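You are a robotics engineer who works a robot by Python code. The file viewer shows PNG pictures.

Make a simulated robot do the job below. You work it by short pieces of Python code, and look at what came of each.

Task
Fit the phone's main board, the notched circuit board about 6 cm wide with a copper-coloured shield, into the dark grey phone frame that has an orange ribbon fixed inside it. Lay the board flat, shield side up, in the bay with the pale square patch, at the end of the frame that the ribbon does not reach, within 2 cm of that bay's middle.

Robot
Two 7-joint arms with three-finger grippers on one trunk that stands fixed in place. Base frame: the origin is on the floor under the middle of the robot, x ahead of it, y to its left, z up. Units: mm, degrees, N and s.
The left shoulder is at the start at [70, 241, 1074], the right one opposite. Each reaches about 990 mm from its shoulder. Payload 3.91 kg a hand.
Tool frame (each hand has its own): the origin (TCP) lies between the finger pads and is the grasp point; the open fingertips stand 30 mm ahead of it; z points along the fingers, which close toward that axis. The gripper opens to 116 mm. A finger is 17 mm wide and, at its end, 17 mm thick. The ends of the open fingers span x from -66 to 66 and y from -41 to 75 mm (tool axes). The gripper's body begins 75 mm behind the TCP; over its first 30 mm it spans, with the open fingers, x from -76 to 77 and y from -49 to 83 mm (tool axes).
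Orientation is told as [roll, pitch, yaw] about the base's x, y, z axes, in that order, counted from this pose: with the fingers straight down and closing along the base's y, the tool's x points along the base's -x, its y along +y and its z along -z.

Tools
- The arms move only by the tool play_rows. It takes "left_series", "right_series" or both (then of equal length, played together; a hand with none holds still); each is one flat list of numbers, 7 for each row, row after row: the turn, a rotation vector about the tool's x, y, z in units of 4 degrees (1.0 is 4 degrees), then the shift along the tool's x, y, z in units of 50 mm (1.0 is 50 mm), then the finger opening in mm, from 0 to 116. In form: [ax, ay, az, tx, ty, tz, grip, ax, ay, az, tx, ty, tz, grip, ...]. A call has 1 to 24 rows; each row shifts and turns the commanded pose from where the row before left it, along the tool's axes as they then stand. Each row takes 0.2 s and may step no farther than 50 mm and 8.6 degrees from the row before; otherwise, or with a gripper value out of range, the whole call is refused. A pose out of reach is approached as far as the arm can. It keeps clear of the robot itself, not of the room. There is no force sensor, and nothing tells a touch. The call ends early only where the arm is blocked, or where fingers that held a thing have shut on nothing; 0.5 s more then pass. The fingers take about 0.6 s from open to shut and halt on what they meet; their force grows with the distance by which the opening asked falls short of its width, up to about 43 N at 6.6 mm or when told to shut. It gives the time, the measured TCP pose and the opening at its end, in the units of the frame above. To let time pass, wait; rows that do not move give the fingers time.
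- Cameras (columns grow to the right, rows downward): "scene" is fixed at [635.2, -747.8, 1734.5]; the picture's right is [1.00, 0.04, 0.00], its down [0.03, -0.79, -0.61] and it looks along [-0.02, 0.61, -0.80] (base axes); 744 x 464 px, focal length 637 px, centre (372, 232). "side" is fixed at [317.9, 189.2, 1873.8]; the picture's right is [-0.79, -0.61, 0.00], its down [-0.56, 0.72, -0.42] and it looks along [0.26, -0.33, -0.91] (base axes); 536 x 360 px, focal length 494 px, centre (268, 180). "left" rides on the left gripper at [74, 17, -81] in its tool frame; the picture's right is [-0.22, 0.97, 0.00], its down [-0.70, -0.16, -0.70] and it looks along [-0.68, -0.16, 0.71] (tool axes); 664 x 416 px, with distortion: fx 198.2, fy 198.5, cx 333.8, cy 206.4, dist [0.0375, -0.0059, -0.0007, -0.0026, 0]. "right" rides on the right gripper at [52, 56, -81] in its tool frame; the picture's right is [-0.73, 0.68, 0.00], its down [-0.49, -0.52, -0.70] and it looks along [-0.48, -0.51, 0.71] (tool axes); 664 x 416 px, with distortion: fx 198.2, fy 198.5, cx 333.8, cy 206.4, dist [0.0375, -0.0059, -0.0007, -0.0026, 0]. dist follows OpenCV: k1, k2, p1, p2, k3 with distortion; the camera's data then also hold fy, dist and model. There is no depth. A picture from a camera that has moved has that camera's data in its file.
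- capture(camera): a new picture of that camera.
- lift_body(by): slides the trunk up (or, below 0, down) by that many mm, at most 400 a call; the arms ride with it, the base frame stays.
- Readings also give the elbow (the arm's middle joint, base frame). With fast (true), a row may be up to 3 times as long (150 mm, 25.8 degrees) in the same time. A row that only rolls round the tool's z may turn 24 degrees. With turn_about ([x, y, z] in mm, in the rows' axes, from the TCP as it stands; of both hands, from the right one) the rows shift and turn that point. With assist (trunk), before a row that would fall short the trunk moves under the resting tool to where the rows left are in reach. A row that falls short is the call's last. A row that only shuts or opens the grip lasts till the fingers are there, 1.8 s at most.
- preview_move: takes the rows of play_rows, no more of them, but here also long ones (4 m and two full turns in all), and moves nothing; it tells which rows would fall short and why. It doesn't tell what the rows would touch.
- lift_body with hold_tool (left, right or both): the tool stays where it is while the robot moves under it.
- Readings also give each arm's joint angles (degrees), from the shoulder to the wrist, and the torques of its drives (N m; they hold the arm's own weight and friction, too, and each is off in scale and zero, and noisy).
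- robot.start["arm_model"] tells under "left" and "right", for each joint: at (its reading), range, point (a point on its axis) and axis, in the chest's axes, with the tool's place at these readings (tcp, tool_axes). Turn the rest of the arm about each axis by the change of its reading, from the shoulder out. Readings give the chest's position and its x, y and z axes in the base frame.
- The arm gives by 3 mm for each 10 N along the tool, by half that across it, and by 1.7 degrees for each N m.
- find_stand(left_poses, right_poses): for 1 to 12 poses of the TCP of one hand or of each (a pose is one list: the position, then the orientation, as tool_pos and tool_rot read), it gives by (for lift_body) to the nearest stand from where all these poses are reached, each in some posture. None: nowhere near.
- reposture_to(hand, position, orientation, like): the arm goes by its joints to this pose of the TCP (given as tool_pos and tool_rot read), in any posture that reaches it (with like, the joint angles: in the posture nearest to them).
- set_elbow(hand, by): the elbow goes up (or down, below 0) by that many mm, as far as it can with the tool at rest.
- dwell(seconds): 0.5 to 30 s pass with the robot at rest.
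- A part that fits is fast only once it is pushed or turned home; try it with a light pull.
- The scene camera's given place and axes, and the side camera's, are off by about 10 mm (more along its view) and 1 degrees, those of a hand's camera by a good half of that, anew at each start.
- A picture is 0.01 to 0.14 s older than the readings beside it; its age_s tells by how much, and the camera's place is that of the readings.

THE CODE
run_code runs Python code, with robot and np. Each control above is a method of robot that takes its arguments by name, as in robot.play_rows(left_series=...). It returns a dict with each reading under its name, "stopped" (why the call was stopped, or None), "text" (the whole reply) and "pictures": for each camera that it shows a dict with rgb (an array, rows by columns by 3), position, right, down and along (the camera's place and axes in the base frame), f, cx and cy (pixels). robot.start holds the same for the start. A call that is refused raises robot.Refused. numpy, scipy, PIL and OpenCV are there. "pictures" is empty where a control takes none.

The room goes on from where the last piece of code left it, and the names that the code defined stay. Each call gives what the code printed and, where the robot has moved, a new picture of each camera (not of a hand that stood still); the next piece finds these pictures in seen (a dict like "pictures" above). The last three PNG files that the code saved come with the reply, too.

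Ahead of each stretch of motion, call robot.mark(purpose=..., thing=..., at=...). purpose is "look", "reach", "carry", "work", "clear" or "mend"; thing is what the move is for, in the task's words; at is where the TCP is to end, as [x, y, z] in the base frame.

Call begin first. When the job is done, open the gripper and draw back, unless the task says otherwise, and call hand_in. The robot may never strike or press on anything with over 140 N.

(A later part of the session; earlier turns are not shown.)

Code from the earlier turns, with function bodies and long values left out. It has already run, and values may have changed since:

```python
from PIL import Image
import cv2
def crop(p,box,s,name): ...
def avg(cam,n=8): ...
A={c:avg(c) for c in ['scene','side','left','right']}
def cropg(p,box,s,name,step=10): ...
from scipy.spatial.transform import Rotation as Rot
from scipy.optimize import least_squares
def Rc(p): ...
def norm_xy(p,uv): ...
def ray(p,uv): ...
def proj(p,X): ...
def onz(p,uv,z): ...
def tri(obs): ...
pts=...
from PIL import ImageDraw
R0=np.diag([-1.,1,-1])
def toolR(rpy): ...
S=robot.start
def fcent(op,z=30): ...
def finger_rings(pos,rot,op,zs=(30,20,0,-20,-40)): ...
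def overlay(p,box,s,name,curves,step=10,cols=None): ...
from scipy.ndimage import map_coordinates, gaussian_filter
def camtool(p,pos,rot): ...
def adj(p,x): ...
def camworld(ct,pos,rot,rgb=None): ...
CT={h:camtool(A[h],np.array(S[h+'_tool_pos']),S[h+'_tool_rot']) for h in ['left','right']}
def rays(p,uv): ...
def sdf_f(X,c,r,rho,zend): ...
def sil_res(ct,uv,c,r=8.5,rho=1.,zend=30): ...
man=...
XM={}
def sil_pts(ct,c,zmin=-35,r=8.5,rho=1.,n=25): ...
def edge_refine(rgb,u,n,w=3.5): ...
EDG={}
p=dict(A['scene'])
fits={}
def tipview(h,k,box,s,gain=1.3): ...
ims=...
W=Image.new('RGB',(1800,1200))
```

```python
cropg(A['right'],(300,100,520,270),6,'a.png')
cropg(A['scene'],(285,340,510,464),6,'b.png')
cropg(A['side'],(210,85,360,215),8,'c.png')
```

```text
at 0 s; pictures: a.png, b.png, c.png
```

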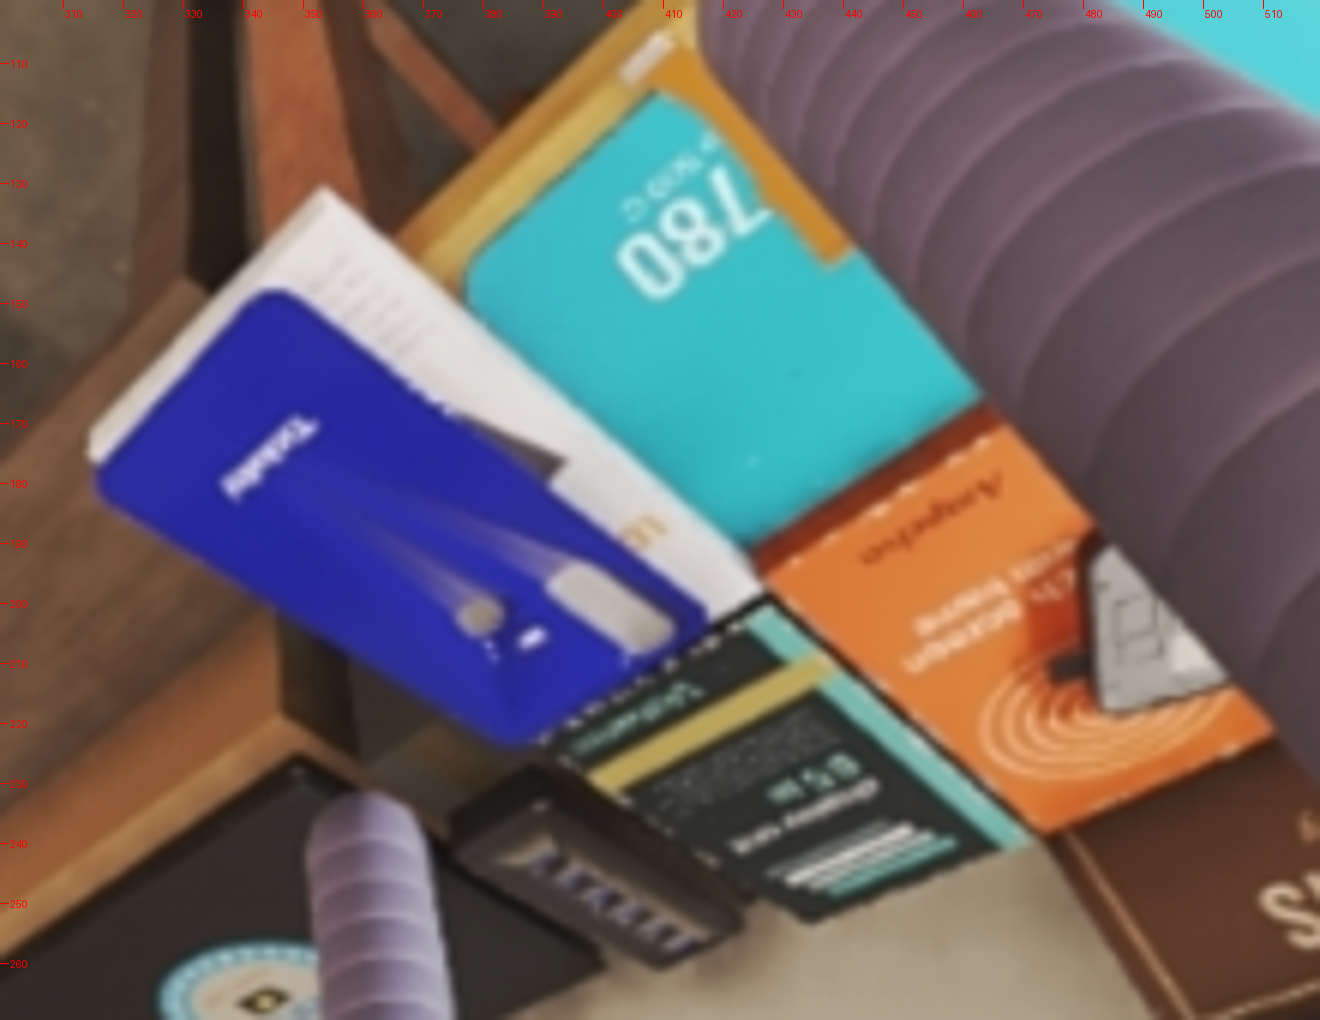

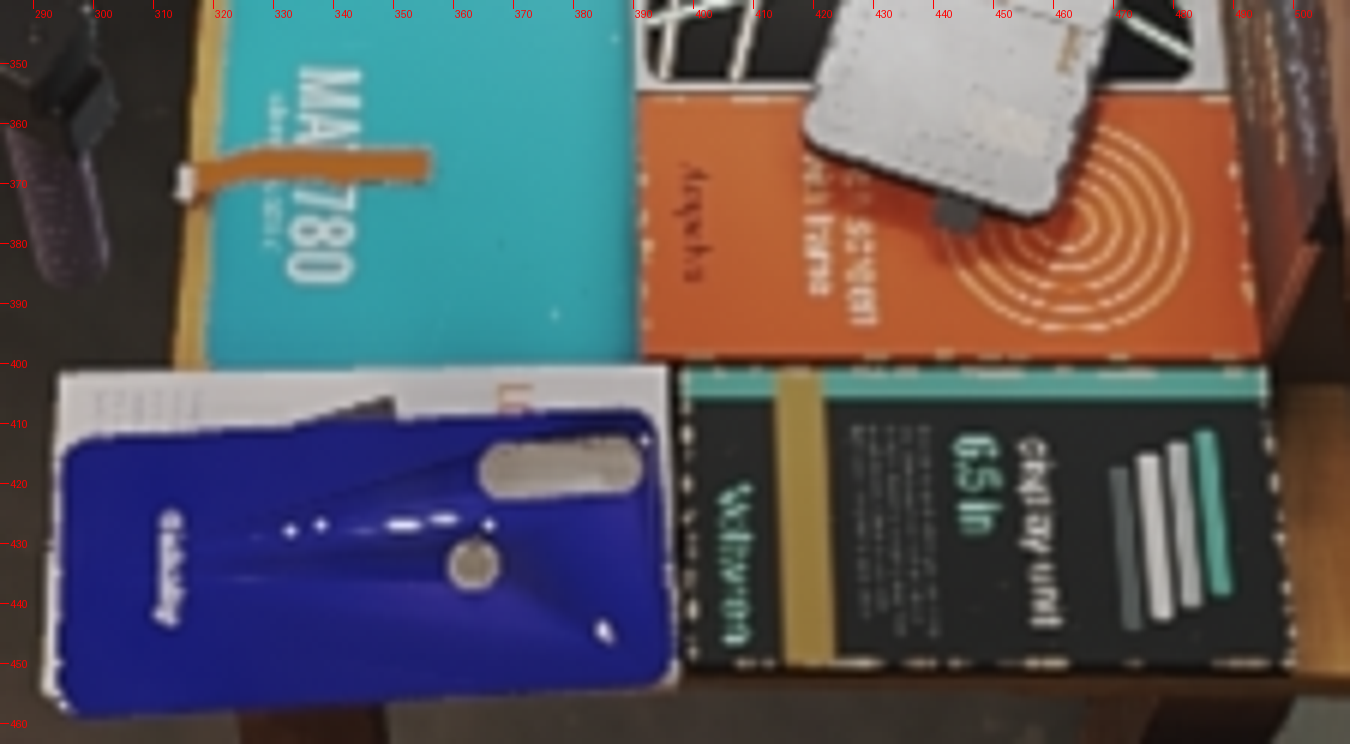

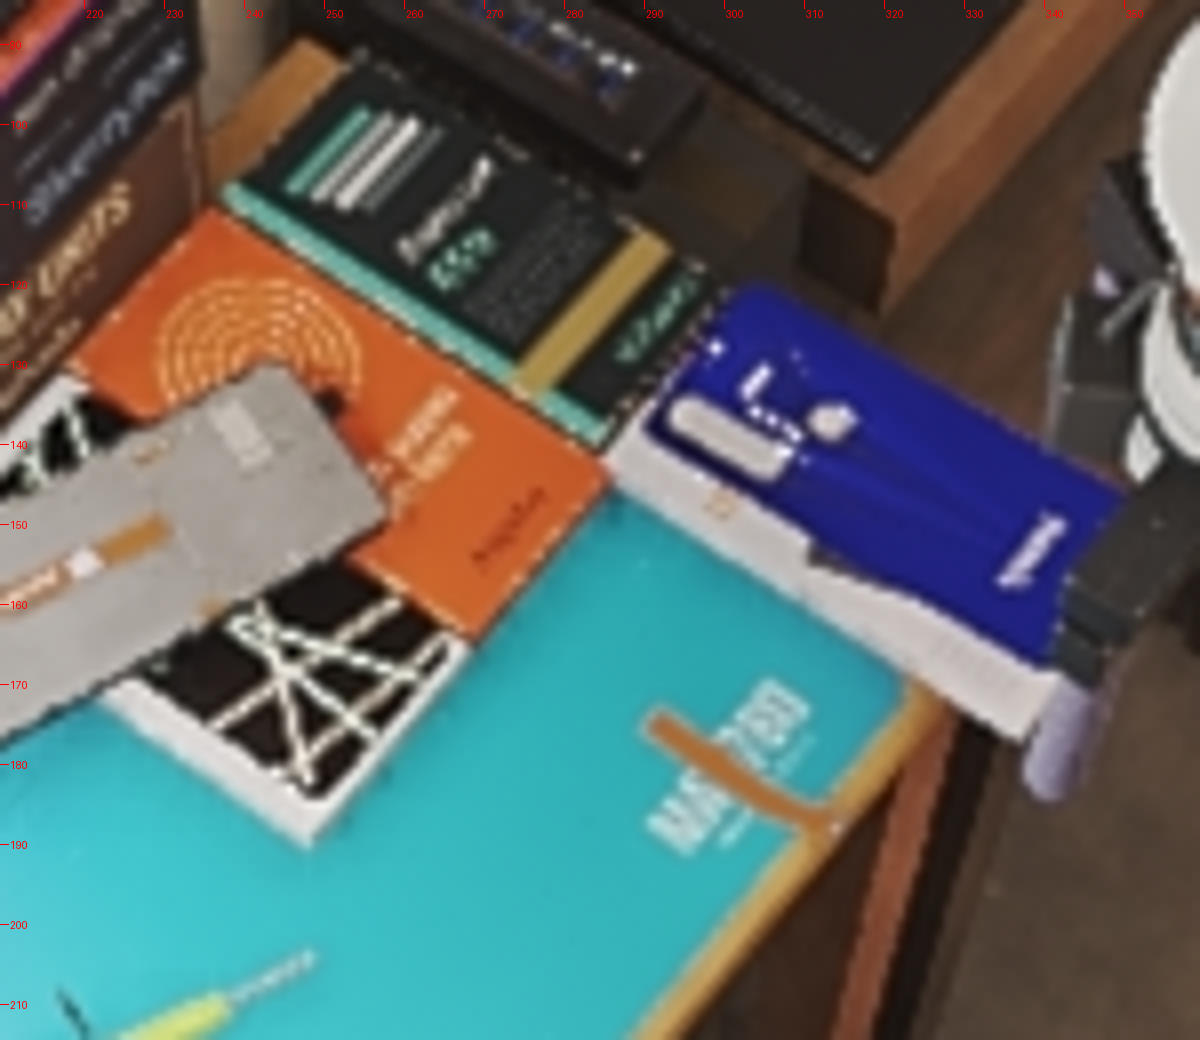

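```python
cropg(A['right'],(520,10,664,190),6,'a.png')
cropg(A['side'],(0,0,300,280),4,'b.png',20)
cropg(A['scene'],(360,230,490,320),10,'c.png')
```

```text
at 0 s; pictures: a.png, b.png, c.png
```

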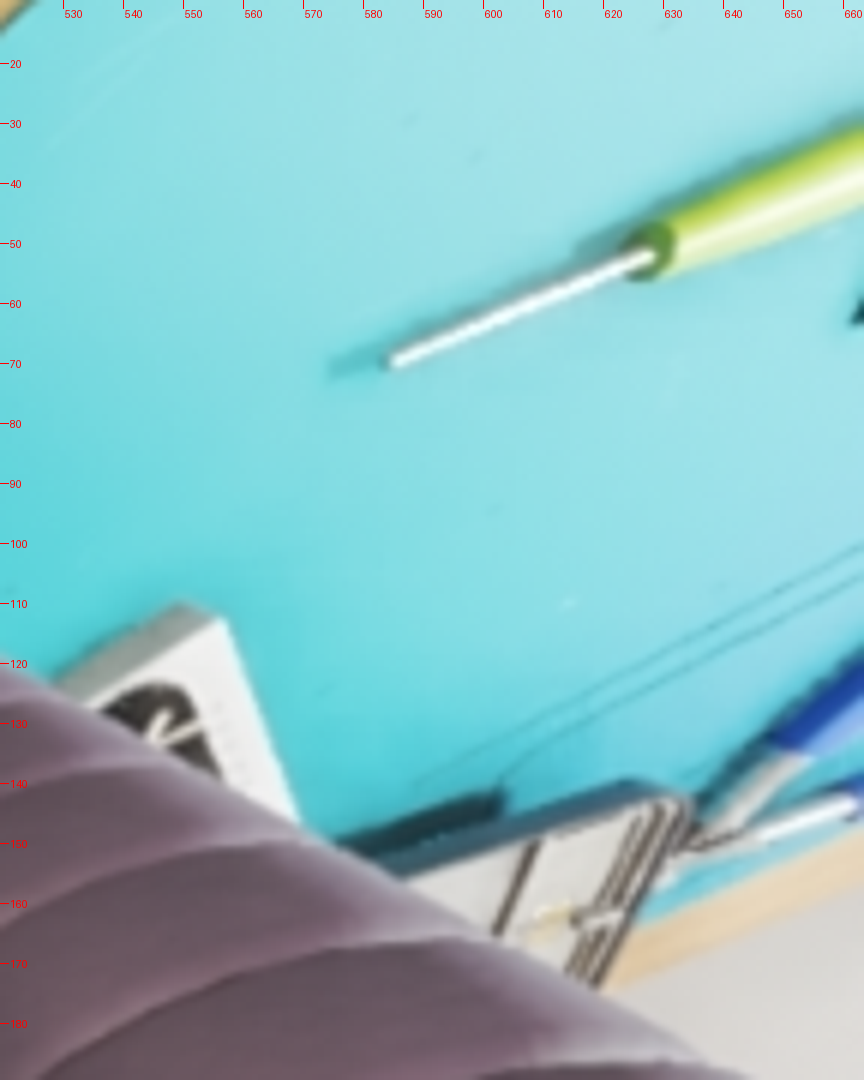

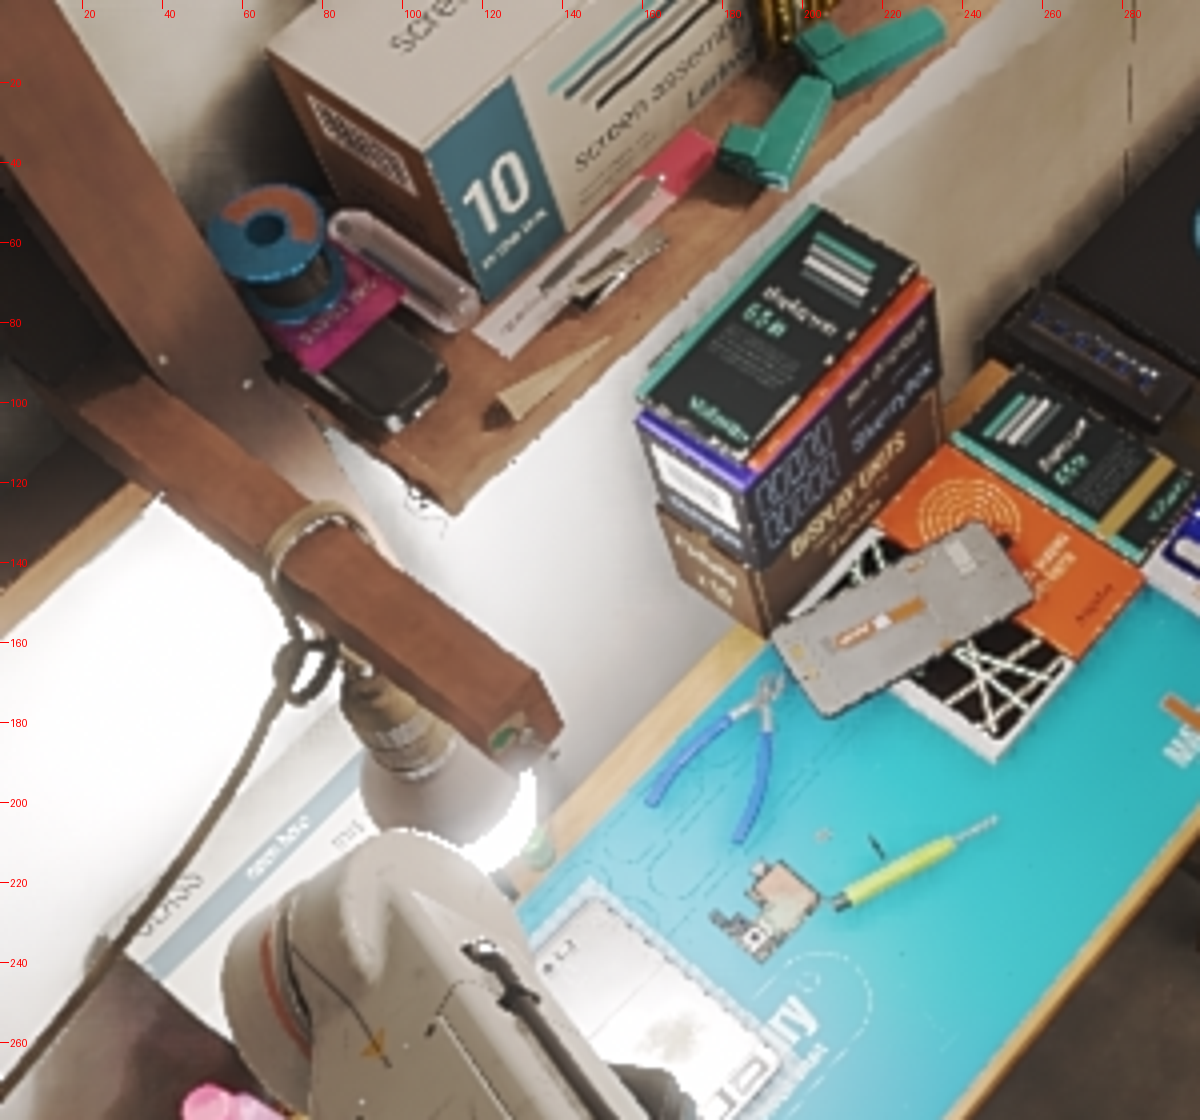

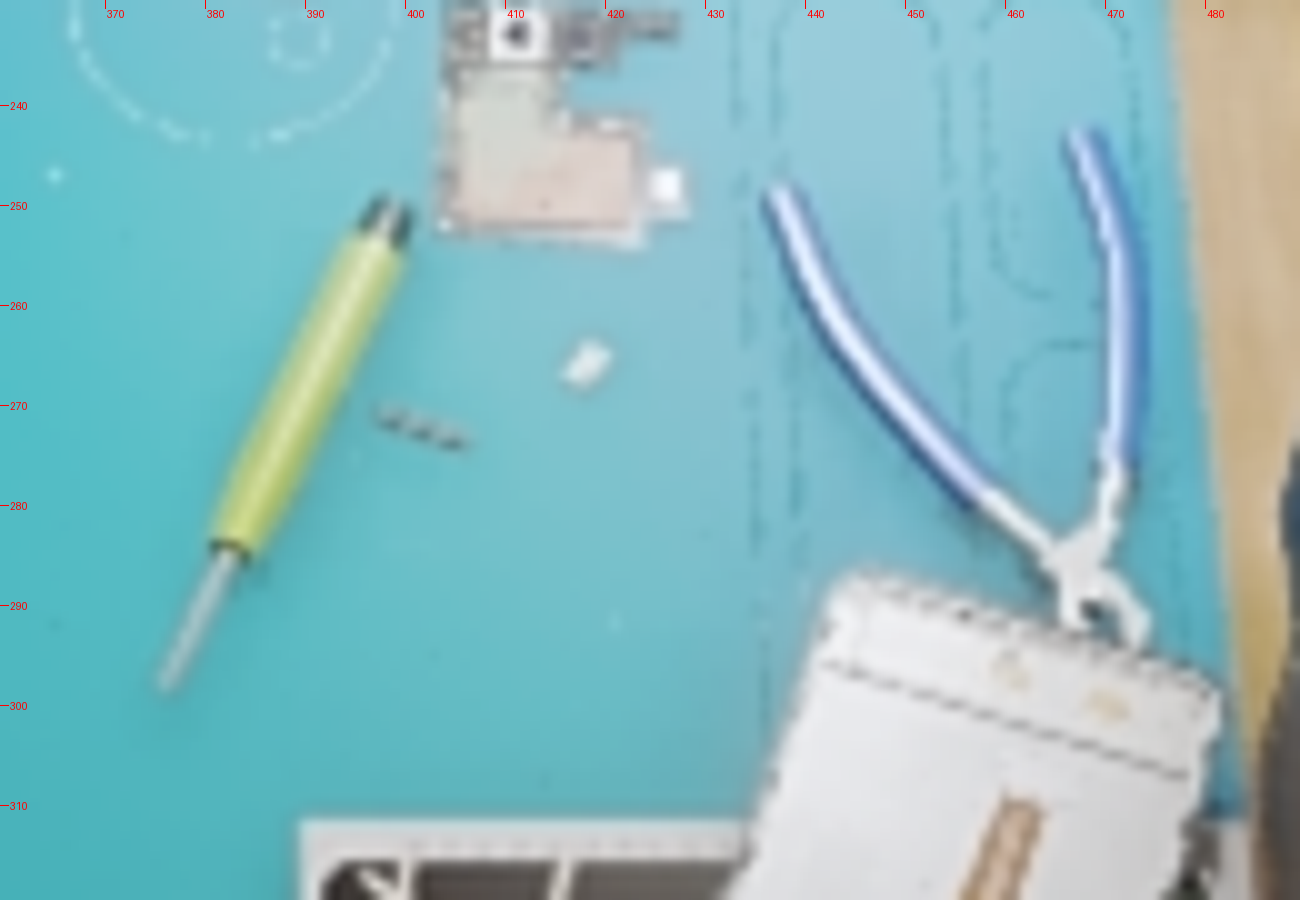

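```python
pts['boxc'].update(right=(557,112.5)); pts['boxc']['side']=(248,189)
pts['boxc3'].update(right=(473.3,238.7))
pts.update({
 'sdtip':dict(scene=(375.8,298.3),side=(248.7,203.9),right=(584.3,70)),
 'sdneck':dict(scene=(382.6,284.3),side=(238,209.6),right=(628,51.7)),
 'speck':dict(scene=(421,291.7),right=(614,109.8),side=(218.6,191)),
 'speck2':dict(scene=(376.9,391.9),right=(425,176.2),side=(290,155)),
 'zero':dict(scene=(337.8,383.8),right=(407.8,143.7),side=(307,172.2)),
 'fp':dict(scene=(363.3,433.4),right=(379.5,202),side=(313.4,137.2)),
 'conn':dict(scene=(315.2,369.9),right=(407.1,109.1)),
 'wbox':dict(scene=(294,401.4),right=(353.5,134.5),side=(338,175.3)),
 'yel':dict(scene=(419.5,450.2),right=(399.5,230.3),side=(291,113.8)),
 'ribl':dict(scene=(356.3,369.2),right=(437.7,144.6),side=(292,173)),
 'green':dict(scene=(484.6,202),left=(296,208)),
 'cap':dict(scene=(402,150),left=(370.5,106)),
 'tube':dict(scene=(385,102.5),left=(472,50)),
 'tw1':dict(scene=(375,159.7),left=(348,67)),
 'tw2':dict(scene=(386.5,174),left=(324.3,93)),
})
del pts['wbox']
known=[]
Lc=fcent(115.9,21.5)@toolR(S['left_tool_rot']).T+S['left_tool_pos']; Rr=fcent(115.9,21.5)@toolR(S['right_tool_rot']).T+S['right_tool_pos']
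known=[('scene',Lc[0],(375,48.6)),('scene',Lc[1],(405.9,83.8)),('scene',Lc[2],(341.9,83.0)),('scene',Rr[1],(296.6,382)),('scene',Rr[2],(218,380.5)),('side',Rr[0],(340.6,181.2)),('side',Rr[2],(386,164.3))]
cams=['scene','side','left','right']
CTc={h:adj(CT[h],fits[h,8.4]) for h in man}
base={c:A[c] for c in cams[:2]}
for h in man: base[h]=camworld(CTc[h],np.array(S[h+'_tool_pos']),S[h+'_tool_rot'],A[h]['rgb'])
names=list(pts)
sig={'scene':[10]*3+[1]*3,'side':[10]*3+[1]*3,'left':[1]*3+[.2]*3,'right':[1]*3+[.2]*3}
X0=np.array([tri([(base[c],uv) for c,uv in pts[k].items()])[0] for k in names])
def fb(x):
    C={c:adj(base[c],x[6*i:6*i+6]) for i,c in enumerate(cams)}; X=x[24:].reshape(-1,3); r=[]
    for i,c in enumerate(cams): r+=list(x[6*i:6*i+6]/sig[c])
    for k,Xk in zip(names,X):
        for c,uv in pts[k].items(): r+=list((proj(C[c],Xk)[0]-uv)/.5)
    for c,Xk,uv in known: r+=list((proj(C[c],Xk)[0]-uv)/.6)
    return np.array(r)
r=least_squares(fb,np.r_[np.zeros(24),X0.ravel()],loss='soft_l1')
print(r.x[:24].reshape(4,6),r.fun[24:].std(), r.fun[-14:])
C={c:adj(base[c],r.x[6*i:6*i+6]) for i,c in enumerate(cams)}
XP=dict(zip(names,r.x[24:].reshape(-1,3)))
for k in names: print(k,XP[k])
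```

```text
[[ 5.52 -5.46  0.09 -1.02 -0.03 -1.12]
 [-3.42 -2.09  4.35  0.04  0.44  0.46]
 [ 0.31 -0.05  0.2   0.   -0.07  0.09]
 [-0.21  0.07  0.02 -0.04  0.02  0.02]] 0.47713388055005096 [-0.18 -0.51  0.03  0.15  0.19  0.07  0.35  0.12 -0.12 -0.16  0.35 -0.19  0.07  0.06]
lens [704.47   0.18 707.8 ]
b_c1 [689.96  11.03 704.04]
b_c2 [687.96 -46.09 704.1 ]
b_c3 [728.01 -49.15 704.89]
b_arm [737.79   8.46 704.95]
b_tab [733.42 -34.99 705.47]
bit [716.54 -76.98 705.47]
ribw [ 779.94 -211.09  720.92]
ribend [ 768.43 -238.97  721.37]
gold1 [ 808.75 -159.9   721.51]
gold2 [ 737.04 -223.84  721.45]
gold3 [ 788.62 -256.84  722.33]
boxc [ 661.79 -183.7   716.27]
boxm [ 663.54 -268.93  714.74]
boxm2 [ 835.54 -266.11  715.06]
boxc3 [ 837.14 -346.76  717.75]
circ [661.21   0.91 703.95]
sdtip [ 636.18 -153.82  710.82]
sdneck [ 647.82 -123.91  711.64]
speck [ 720.5  -134.08  704.88]
speck2 [ 640.57 -332.52  703.94]
zero [ 573.77 -319.64  704.29]
fp [ 619.71 -408.43  717.27]
conn [ 533.72 -295.29  705.76]
yel [ 710.47 -431.96  714.08]
ribl [ 604.21 -293.14  705.91]
green [847.42  43.46 755.35]
cap [687.69 224.31 709.9 ]
tube [643.77 361.12 722.35]
tw1 [628.5  196.16 707.68]
tw2 [653.73 153.86 709.17]
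at 0 s; pictures: none, as the robot has not moved
```

```python
def top(p,x0,x1,y0,y1,z,s,gain=1.,step=10):
    xs=x0+(np.arange(int((x1-x0)*s))+.5)/s; ys=y1-(np.arange(int((y1-y0)*s))+.5)/s
    X,Y=np.meshgrid(xs,ys); uv=proj(p,np.c_[X.ravel(),Y.ravel(),np.full(X.size,z)]).astype(np.float32)
    im=cv2.remap(p['rgb'],uv[:,0].reshape(X.shape),uv[:,1].reshape(X.shape),cv2.INTER_CUBIC)
    im=Image.fromarray(np.clip(im*float(gain),0,255).astype(np.uint8)); d=ImageDraw.Draw(im)
    for x in range(int(x0//step+1)*step,int(x1),step): d.line([(x-x0)*s,0,(x-x0)*s,8],fill='red'); d.text(((x-x0)*s+2,8),str(x),fill='red')
    for y in range(int(y0//step+1)*step,int(y1),step): d.line([0,(y1-y)*s,8,(y1-y)*s],fill='red'); d.text((10,(y1-y)*s-5),str(y),fill='red')
    return im
def row(ims,name):
    W=Image.new('RGB',(sum(i.width for i in ims),max(i.height for i in ims))); x=0
    for i in ims: W.paste(i,(x,0)); x+=i.width
    W.save(name)
row([top(C[c],650,780,-100,60,705.5,5) for c in ['scene','side','left']],'a.png')
row([top(C[c],690,850,-330,-120,722,4) for c in ['scene','side','left']],'b.png')
print('stack top near',tri([(C['side'],(187,117.5)),(C['left'],(162,279))]))
print('stack far',tri([(C['side'],(232,70)),(C['left'],(76,292))]))
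print('shelf corner',tri([(C['side'],(113,124)),(C['scene'],(469,15))]))
print('green',tri([(C['side'],(236,9)),(C['scene'],(484.5,183))]))
print('bulb',tri([(C['side'],(111,197)),(C['scene'],(453,85)),(C['left'],(270,360))]))
```

```text
stack top near (array([ 833.73, -176.33,  897.76]), [1.9, 1.9])
stack far (array([ 832.8 , -340.83,  905.01]), [0.0, 0.0])
shelf corner (array([ 759.17,   16.57, 1198.11]), [1.4, 1.4])
green (array([ 756.61, -289.24, 1197.86]), [0.5, 0.5])
bulb (array([ 761.85,   85.88, 1024.67]), [1.9, 8.1, 8.9])
at 0 s; pictures: a.png, b.png
```

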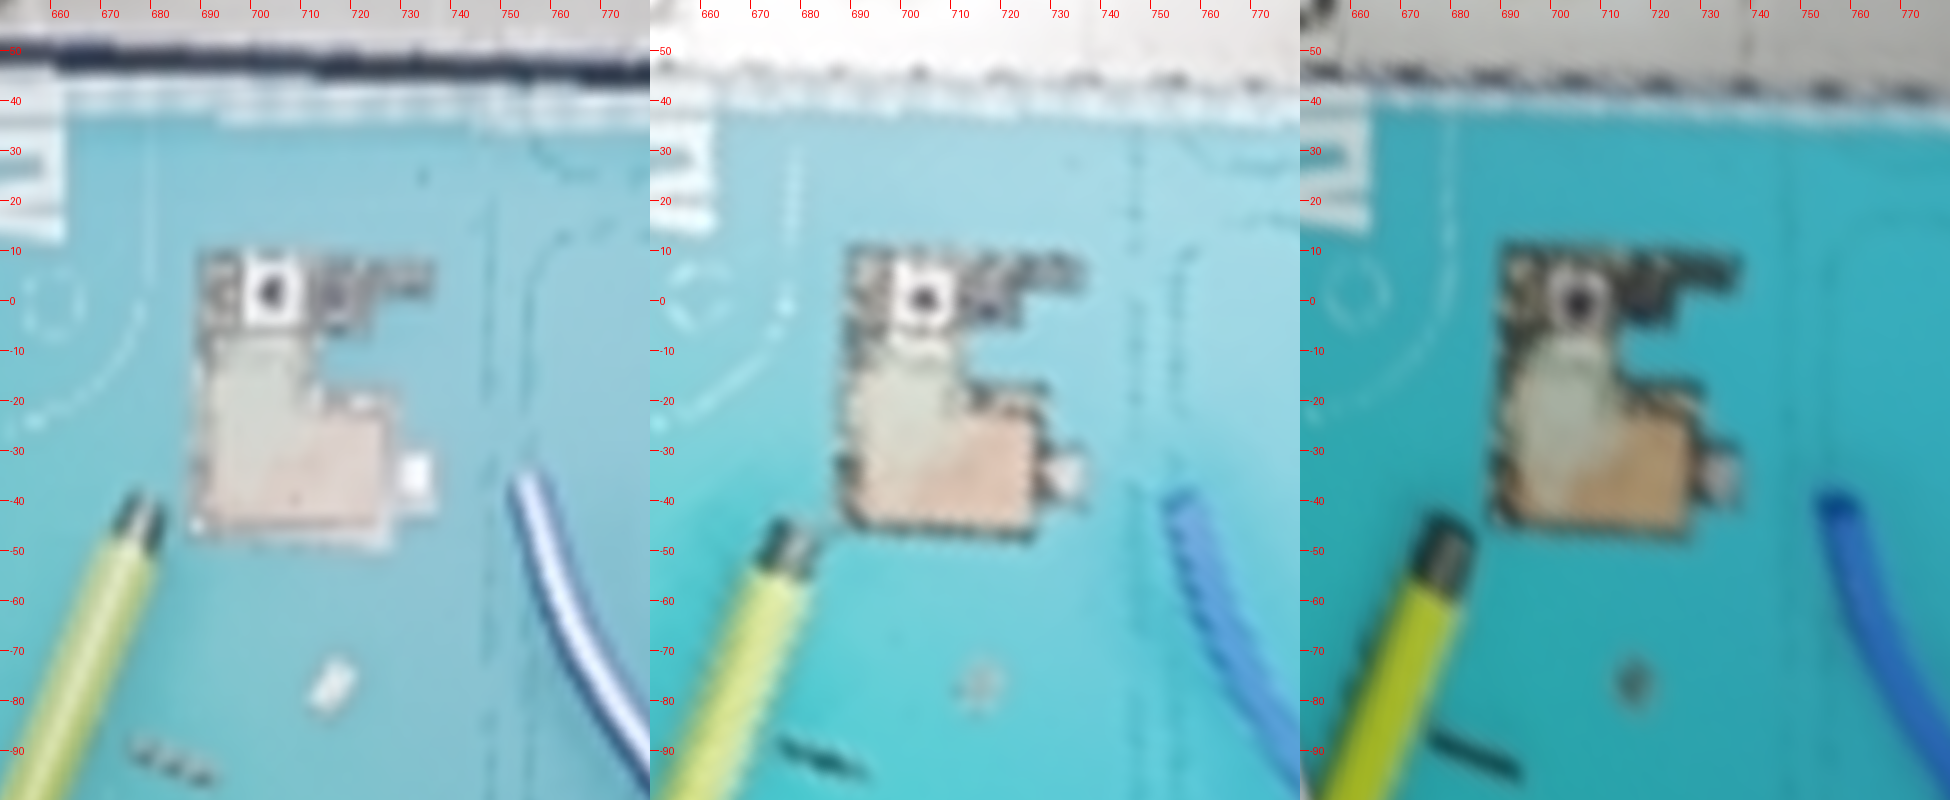

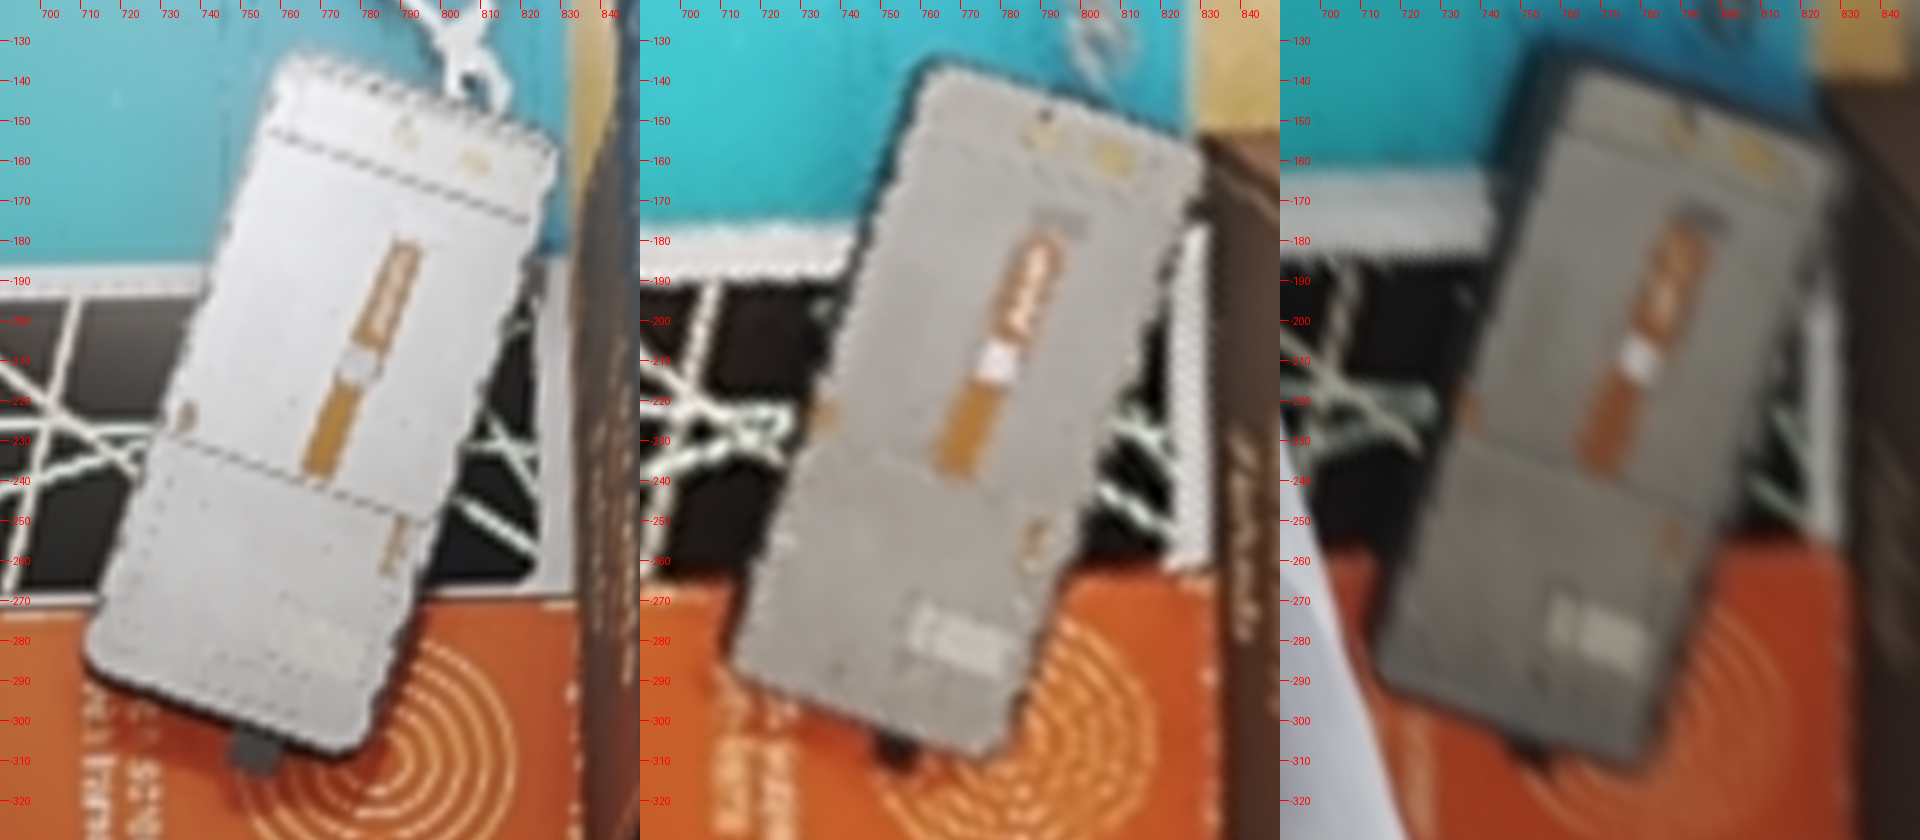

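```python
cur={'pos':np.array(S['right_tool_pos'],float),'R':toolR(S['right_tool_rot']),'grip':116.}
last=S
def rows_from(poses,p0=None,R_0=None):
    p=cur['pos'] if p0 is None else p0; R=cur['R'] if R_0 is None else R_0; out=[]
    for q,Q,g in poses:
        out+=list(np.degrees(Rot.from_matrix(R.T@Q).as_rotvec())/4)+list(R.T@(q-p)/50)+[g]; p,R=q,Q
    return [float(v) for v in out]
def line(pos,rot,grip,n,ease=True):
    pos=np.array(pos,float); Q=toolR(rot); rv=Rot.from_matrix(cur['R'].T@Q).as_rotvec(); out=[]
    w=np.minimum(np.minimum(np.arange(1,n+1),np.arange(n,0,-1)),3) if ease else np.ones(n); s=np.cumsum(w)/w.sum()
    for t in s: out.append((cur['pos']+(pos-cur['pos'])*t,cur['R']@Rot.from_rotvec(rv*t).as_matrix(),cur['grip']+(grip-cur['grip'])*t))
    return out
def show(r):
    for k in ['t','stopped','right_tool_pos','right_tool_rot','right_opening','right_joint angles','right_joint torques','right_elbow','chest position']: print(k,r.get(k))
def play(poses):
    global last
    r=robot.play_rows(right_series=rows_from(poses)); last=r
    cur.update(pos=poses[-1][0],R=poses[-1][1],grip=poses[-1][2]); show(r); return r
ps=line([703,-40,785],[0,0,93],80,14)
print(robot.preview_move(right_series=rows_from(ps))['text'])
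print(proj(C['scene'],[464,-349,1105]),proj(C['side'],[464,-349,1105]))
print('box on gripper',tri([(C['scene'],(279,290)),(C['side'],(347,105))]),tri([(C['scene'],(288,306)),(C['side'],(347,105))]))
cropg(C['scene'],(100,180,330,400),4,'a.png',20); cropg(C['side'],(330,30,536,200),5,'b.png',20)
```

```text
every row is in reach
[[228.36 269.44]] [[380.82 101.48]]
box on gripper (array([ 519.65, -340.67, 1048.42]), [3.7, 3.7]) (array([ 527.32, -352.72, 1028.08]), [1.0, 1.0])
at 0 s; pictures: scene, side, a.png, b.png
```

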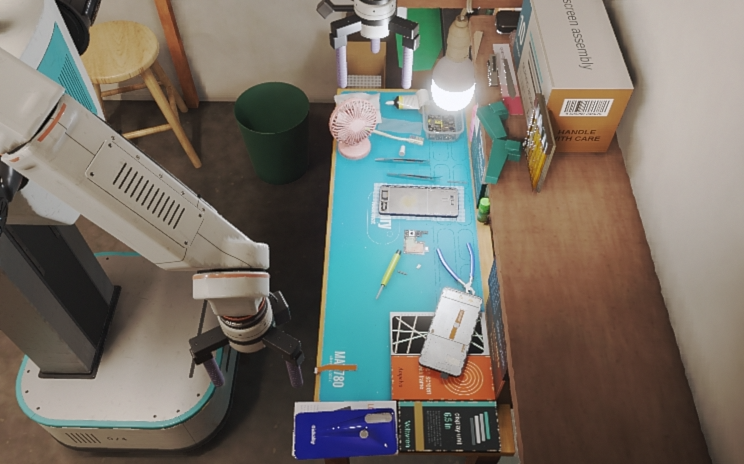

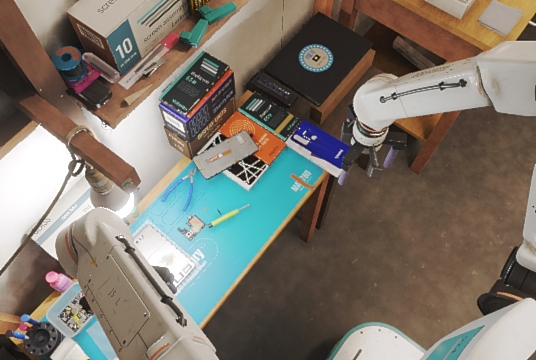

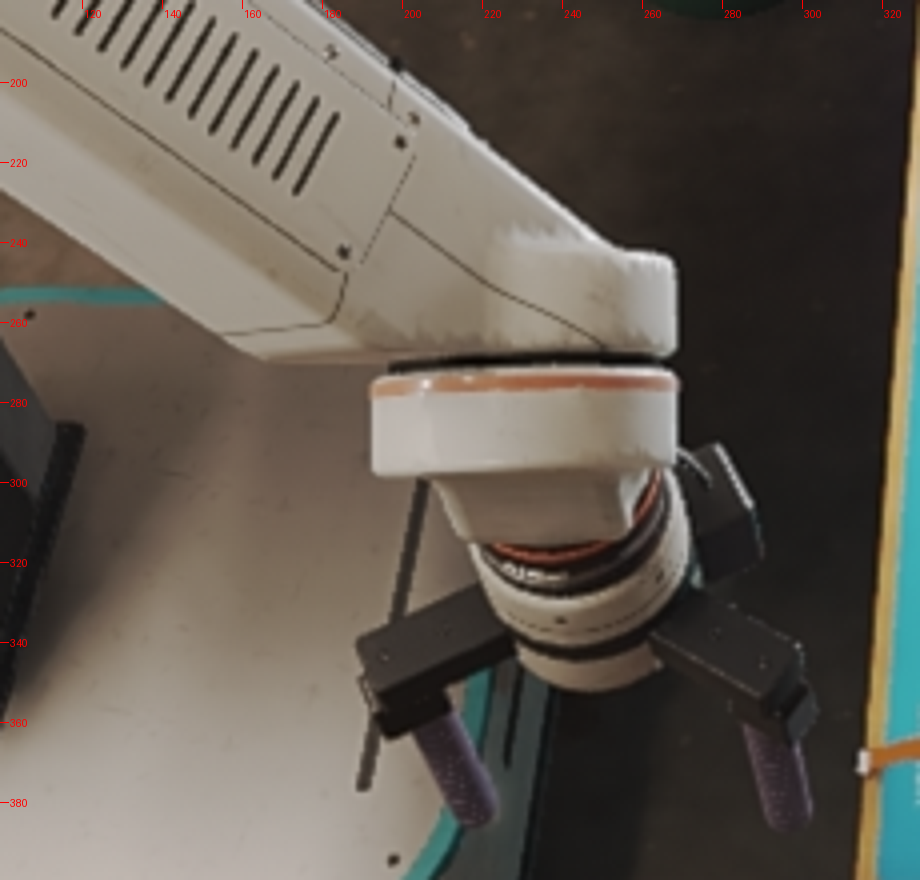

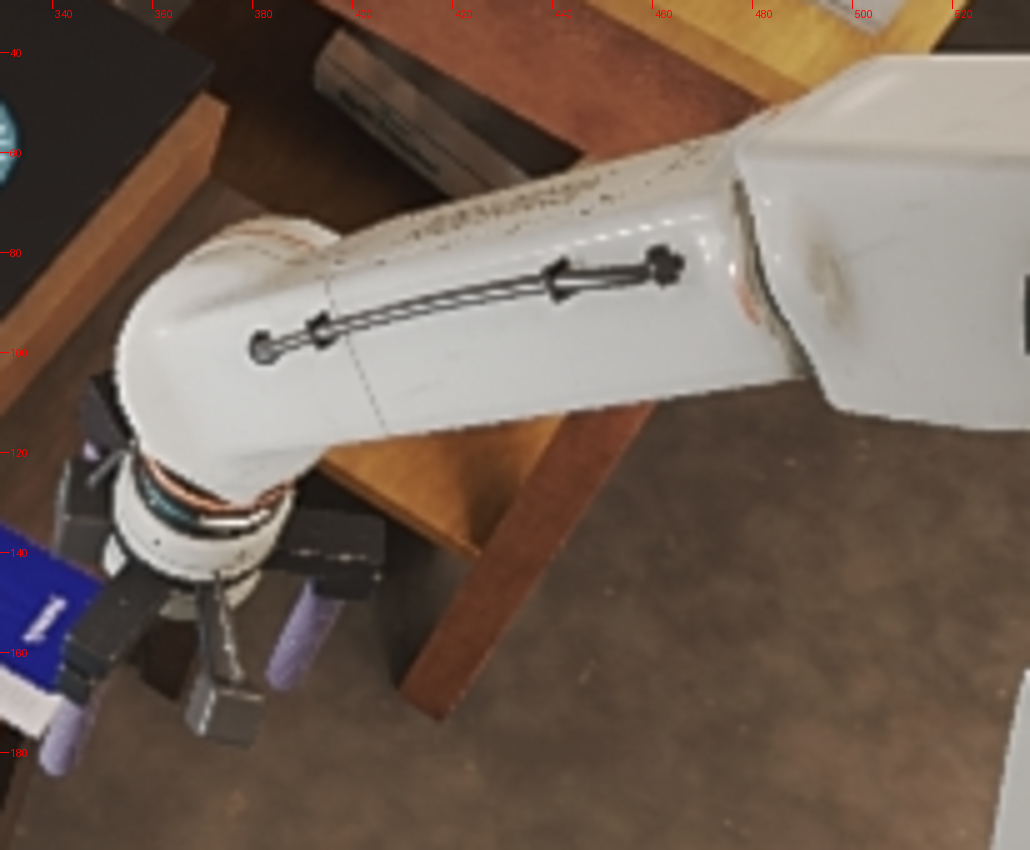

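```python
robot.mark(purpose='reach',thing='main board',at=[705,-32,778])
play(line([705,-32,778],[0,0,93],80,14))
def snap(n=8,cam='right'):
    p=avg(cam,n)
    if cam=='right':
        ct=camtool(p,np.array(last['right_tool_pos']),last['right_tool_rot'])
        # tool pose from the camera's nominal pose (finer than the rounded readings)
        R=Rc(p)@np.linalg.inv(Rc(CT['right'])); R=Rot.from_matrix(R).as_matrix(); pos=p['position']-R@CT['right']['position']
        rot=Rot.from_matrix(R@R0.T).as_euler('xyz',degrees=True)
        q=camworld(CTc['right'],pos,rot,p['rgb']); q['tp']=pos; q['tr']=rot; q['op']=last['right_opening']; return q
    q=dict(C[cam]); q['rgb']=p['rgb']; return q
H1=snap(); print(H1['tp'],H1['tr'])
cropg(H1,(250,70,430,200),7,'a.png')
row([top(H1,660,770,-80,40,705,8)],'b.png')
```

```text
t 3.4
stopped None
right_tool_pos [703.9, -30.7, 777.3]
right_tool_rot [-0.2, 0.2, 92.9]
right_opening 80.0
right_joint angles [115.9, -3.1, 28.3, 68.0, -13.2, -63.5, -41.0]
right_joint torques [28.06, 3.73, 5.03, -9.38, 0.54, 0.09, -0.42]
right_elbow [413.2, -205.3, 1207.5]
chest position [6.1, -0.3, 1074.7]
[704.57 -30.21 778.19] [-0.35  0.15 92.93]
at 3 s; pictures: scene, right, side, a.png, b.png
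```

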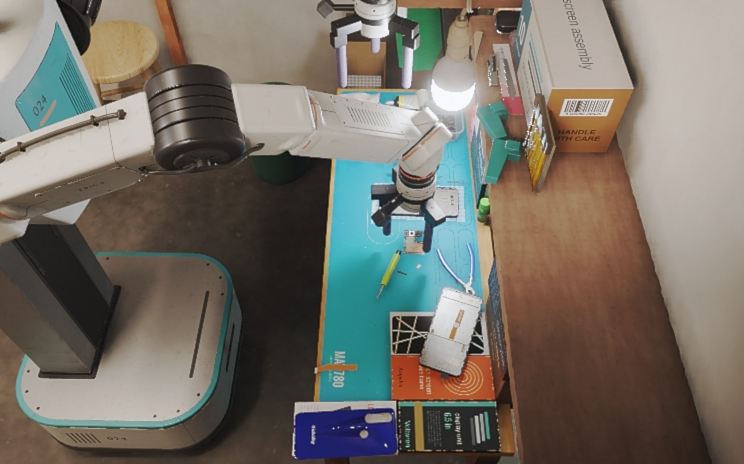

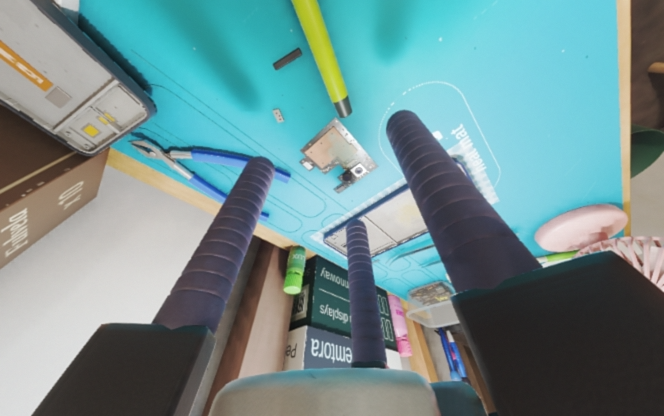

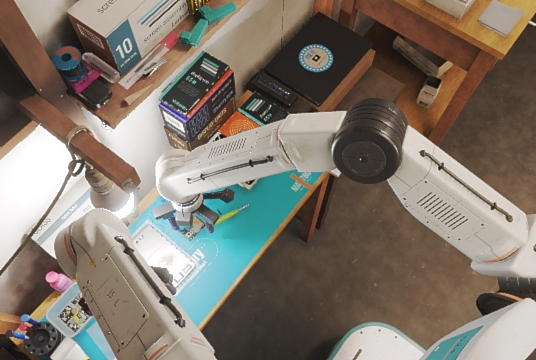

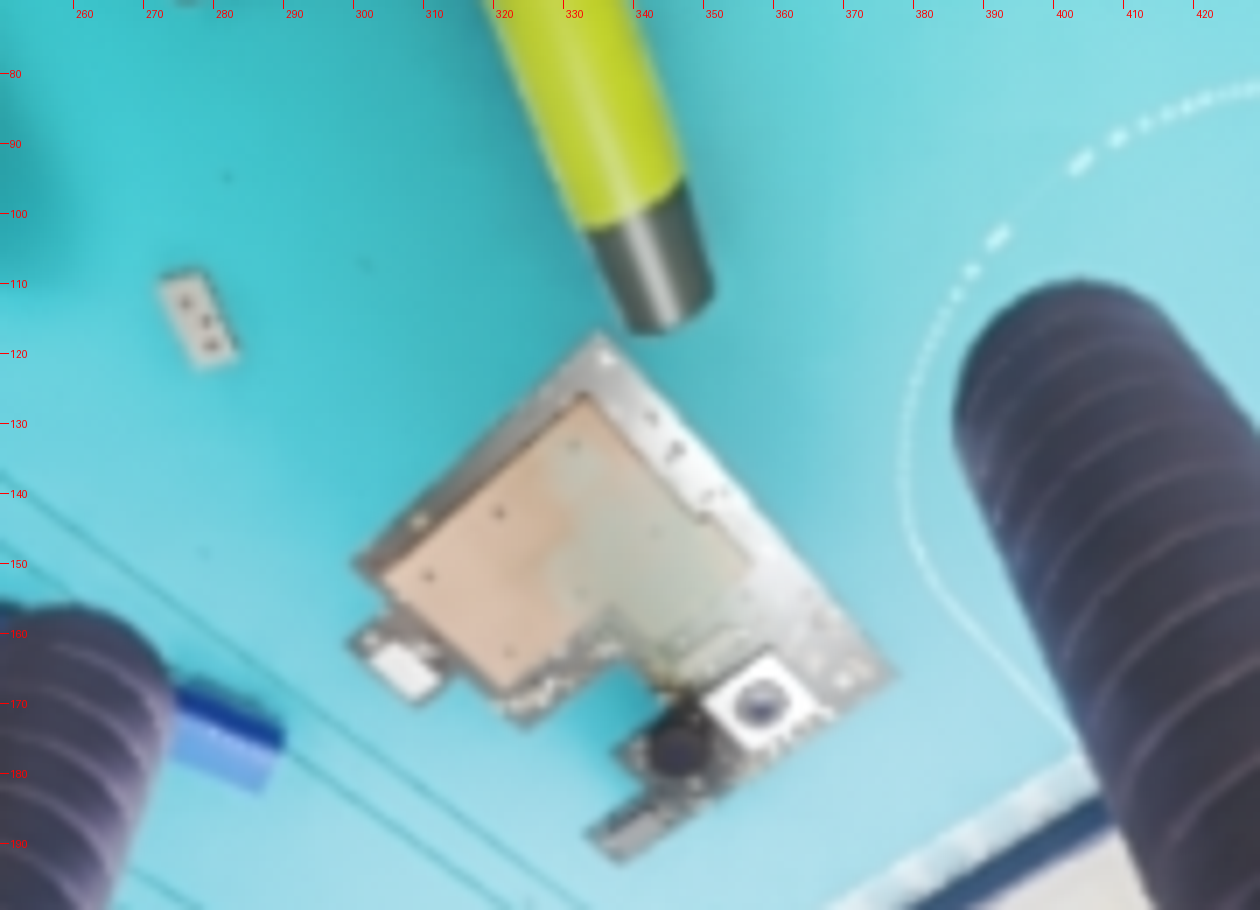

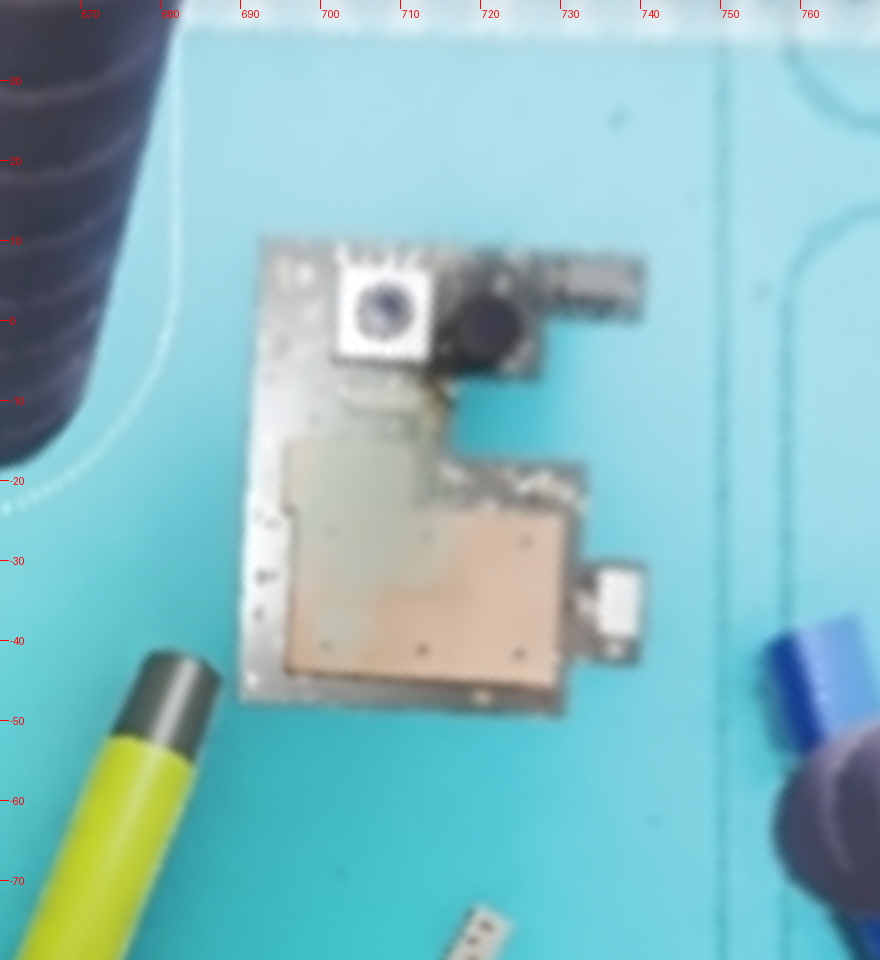

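```python
E={}
for k in range(3):
    u,n=sil_pts(adj(CT['right'],fits['right',0.5]),fcent(80)[k],zmin=-30); e,ok=edge_refine(H1['rgb'],u,n); E[k]=e[ok]
E1=E
for rho in (0.5,3,6,8.4):
    def f(x):
        ct=adj(CT['right'],x); return np.concatenate([sil_res(ct,v,fcent(115.9)[k],x[6],rho) for k,v in EDG['right'].items()]+[sil_res(ct,v,fcent(80)[k],x[6],rho) for k,v in E1.items()])
    r=least_squares(f,np.r_[XM['right'],8.45],loss='soft_l1',f_scale=.4,jac='3-point'); print(rho,r.x,r.cost)
Sc1=snap(8,'scene')
cropg(Sc1,(365,190,460,270),12,'a.png')
p=dict(H1); p['rgb']=(255*(H1['rgb']/255.)**.6).astype(np.uint8)
cropg(p,(225,95,450,260),6,'b.png')
cropg(H1,(0,0,200,200),5,'c.png')
```

```text
0.5 [ 3.33  0.99  4.43 -0.27 -0.05  0.75  8.37] 36.97988824221592
3 [ 3.27  0.97  2.65 -0.28 -0.01  0.75  8.37] 34.27192932690872
6 [ 3.21  0.95  0.44 -0.31  0.02  0.77  8.37] 31.702615006516254
8.4 [ 3.16  0.94 -1.35 -0.34  0.05  0.79  8.38] 30.533566310868885
at 3 s; pictures: a.png, b.png, c.png
```

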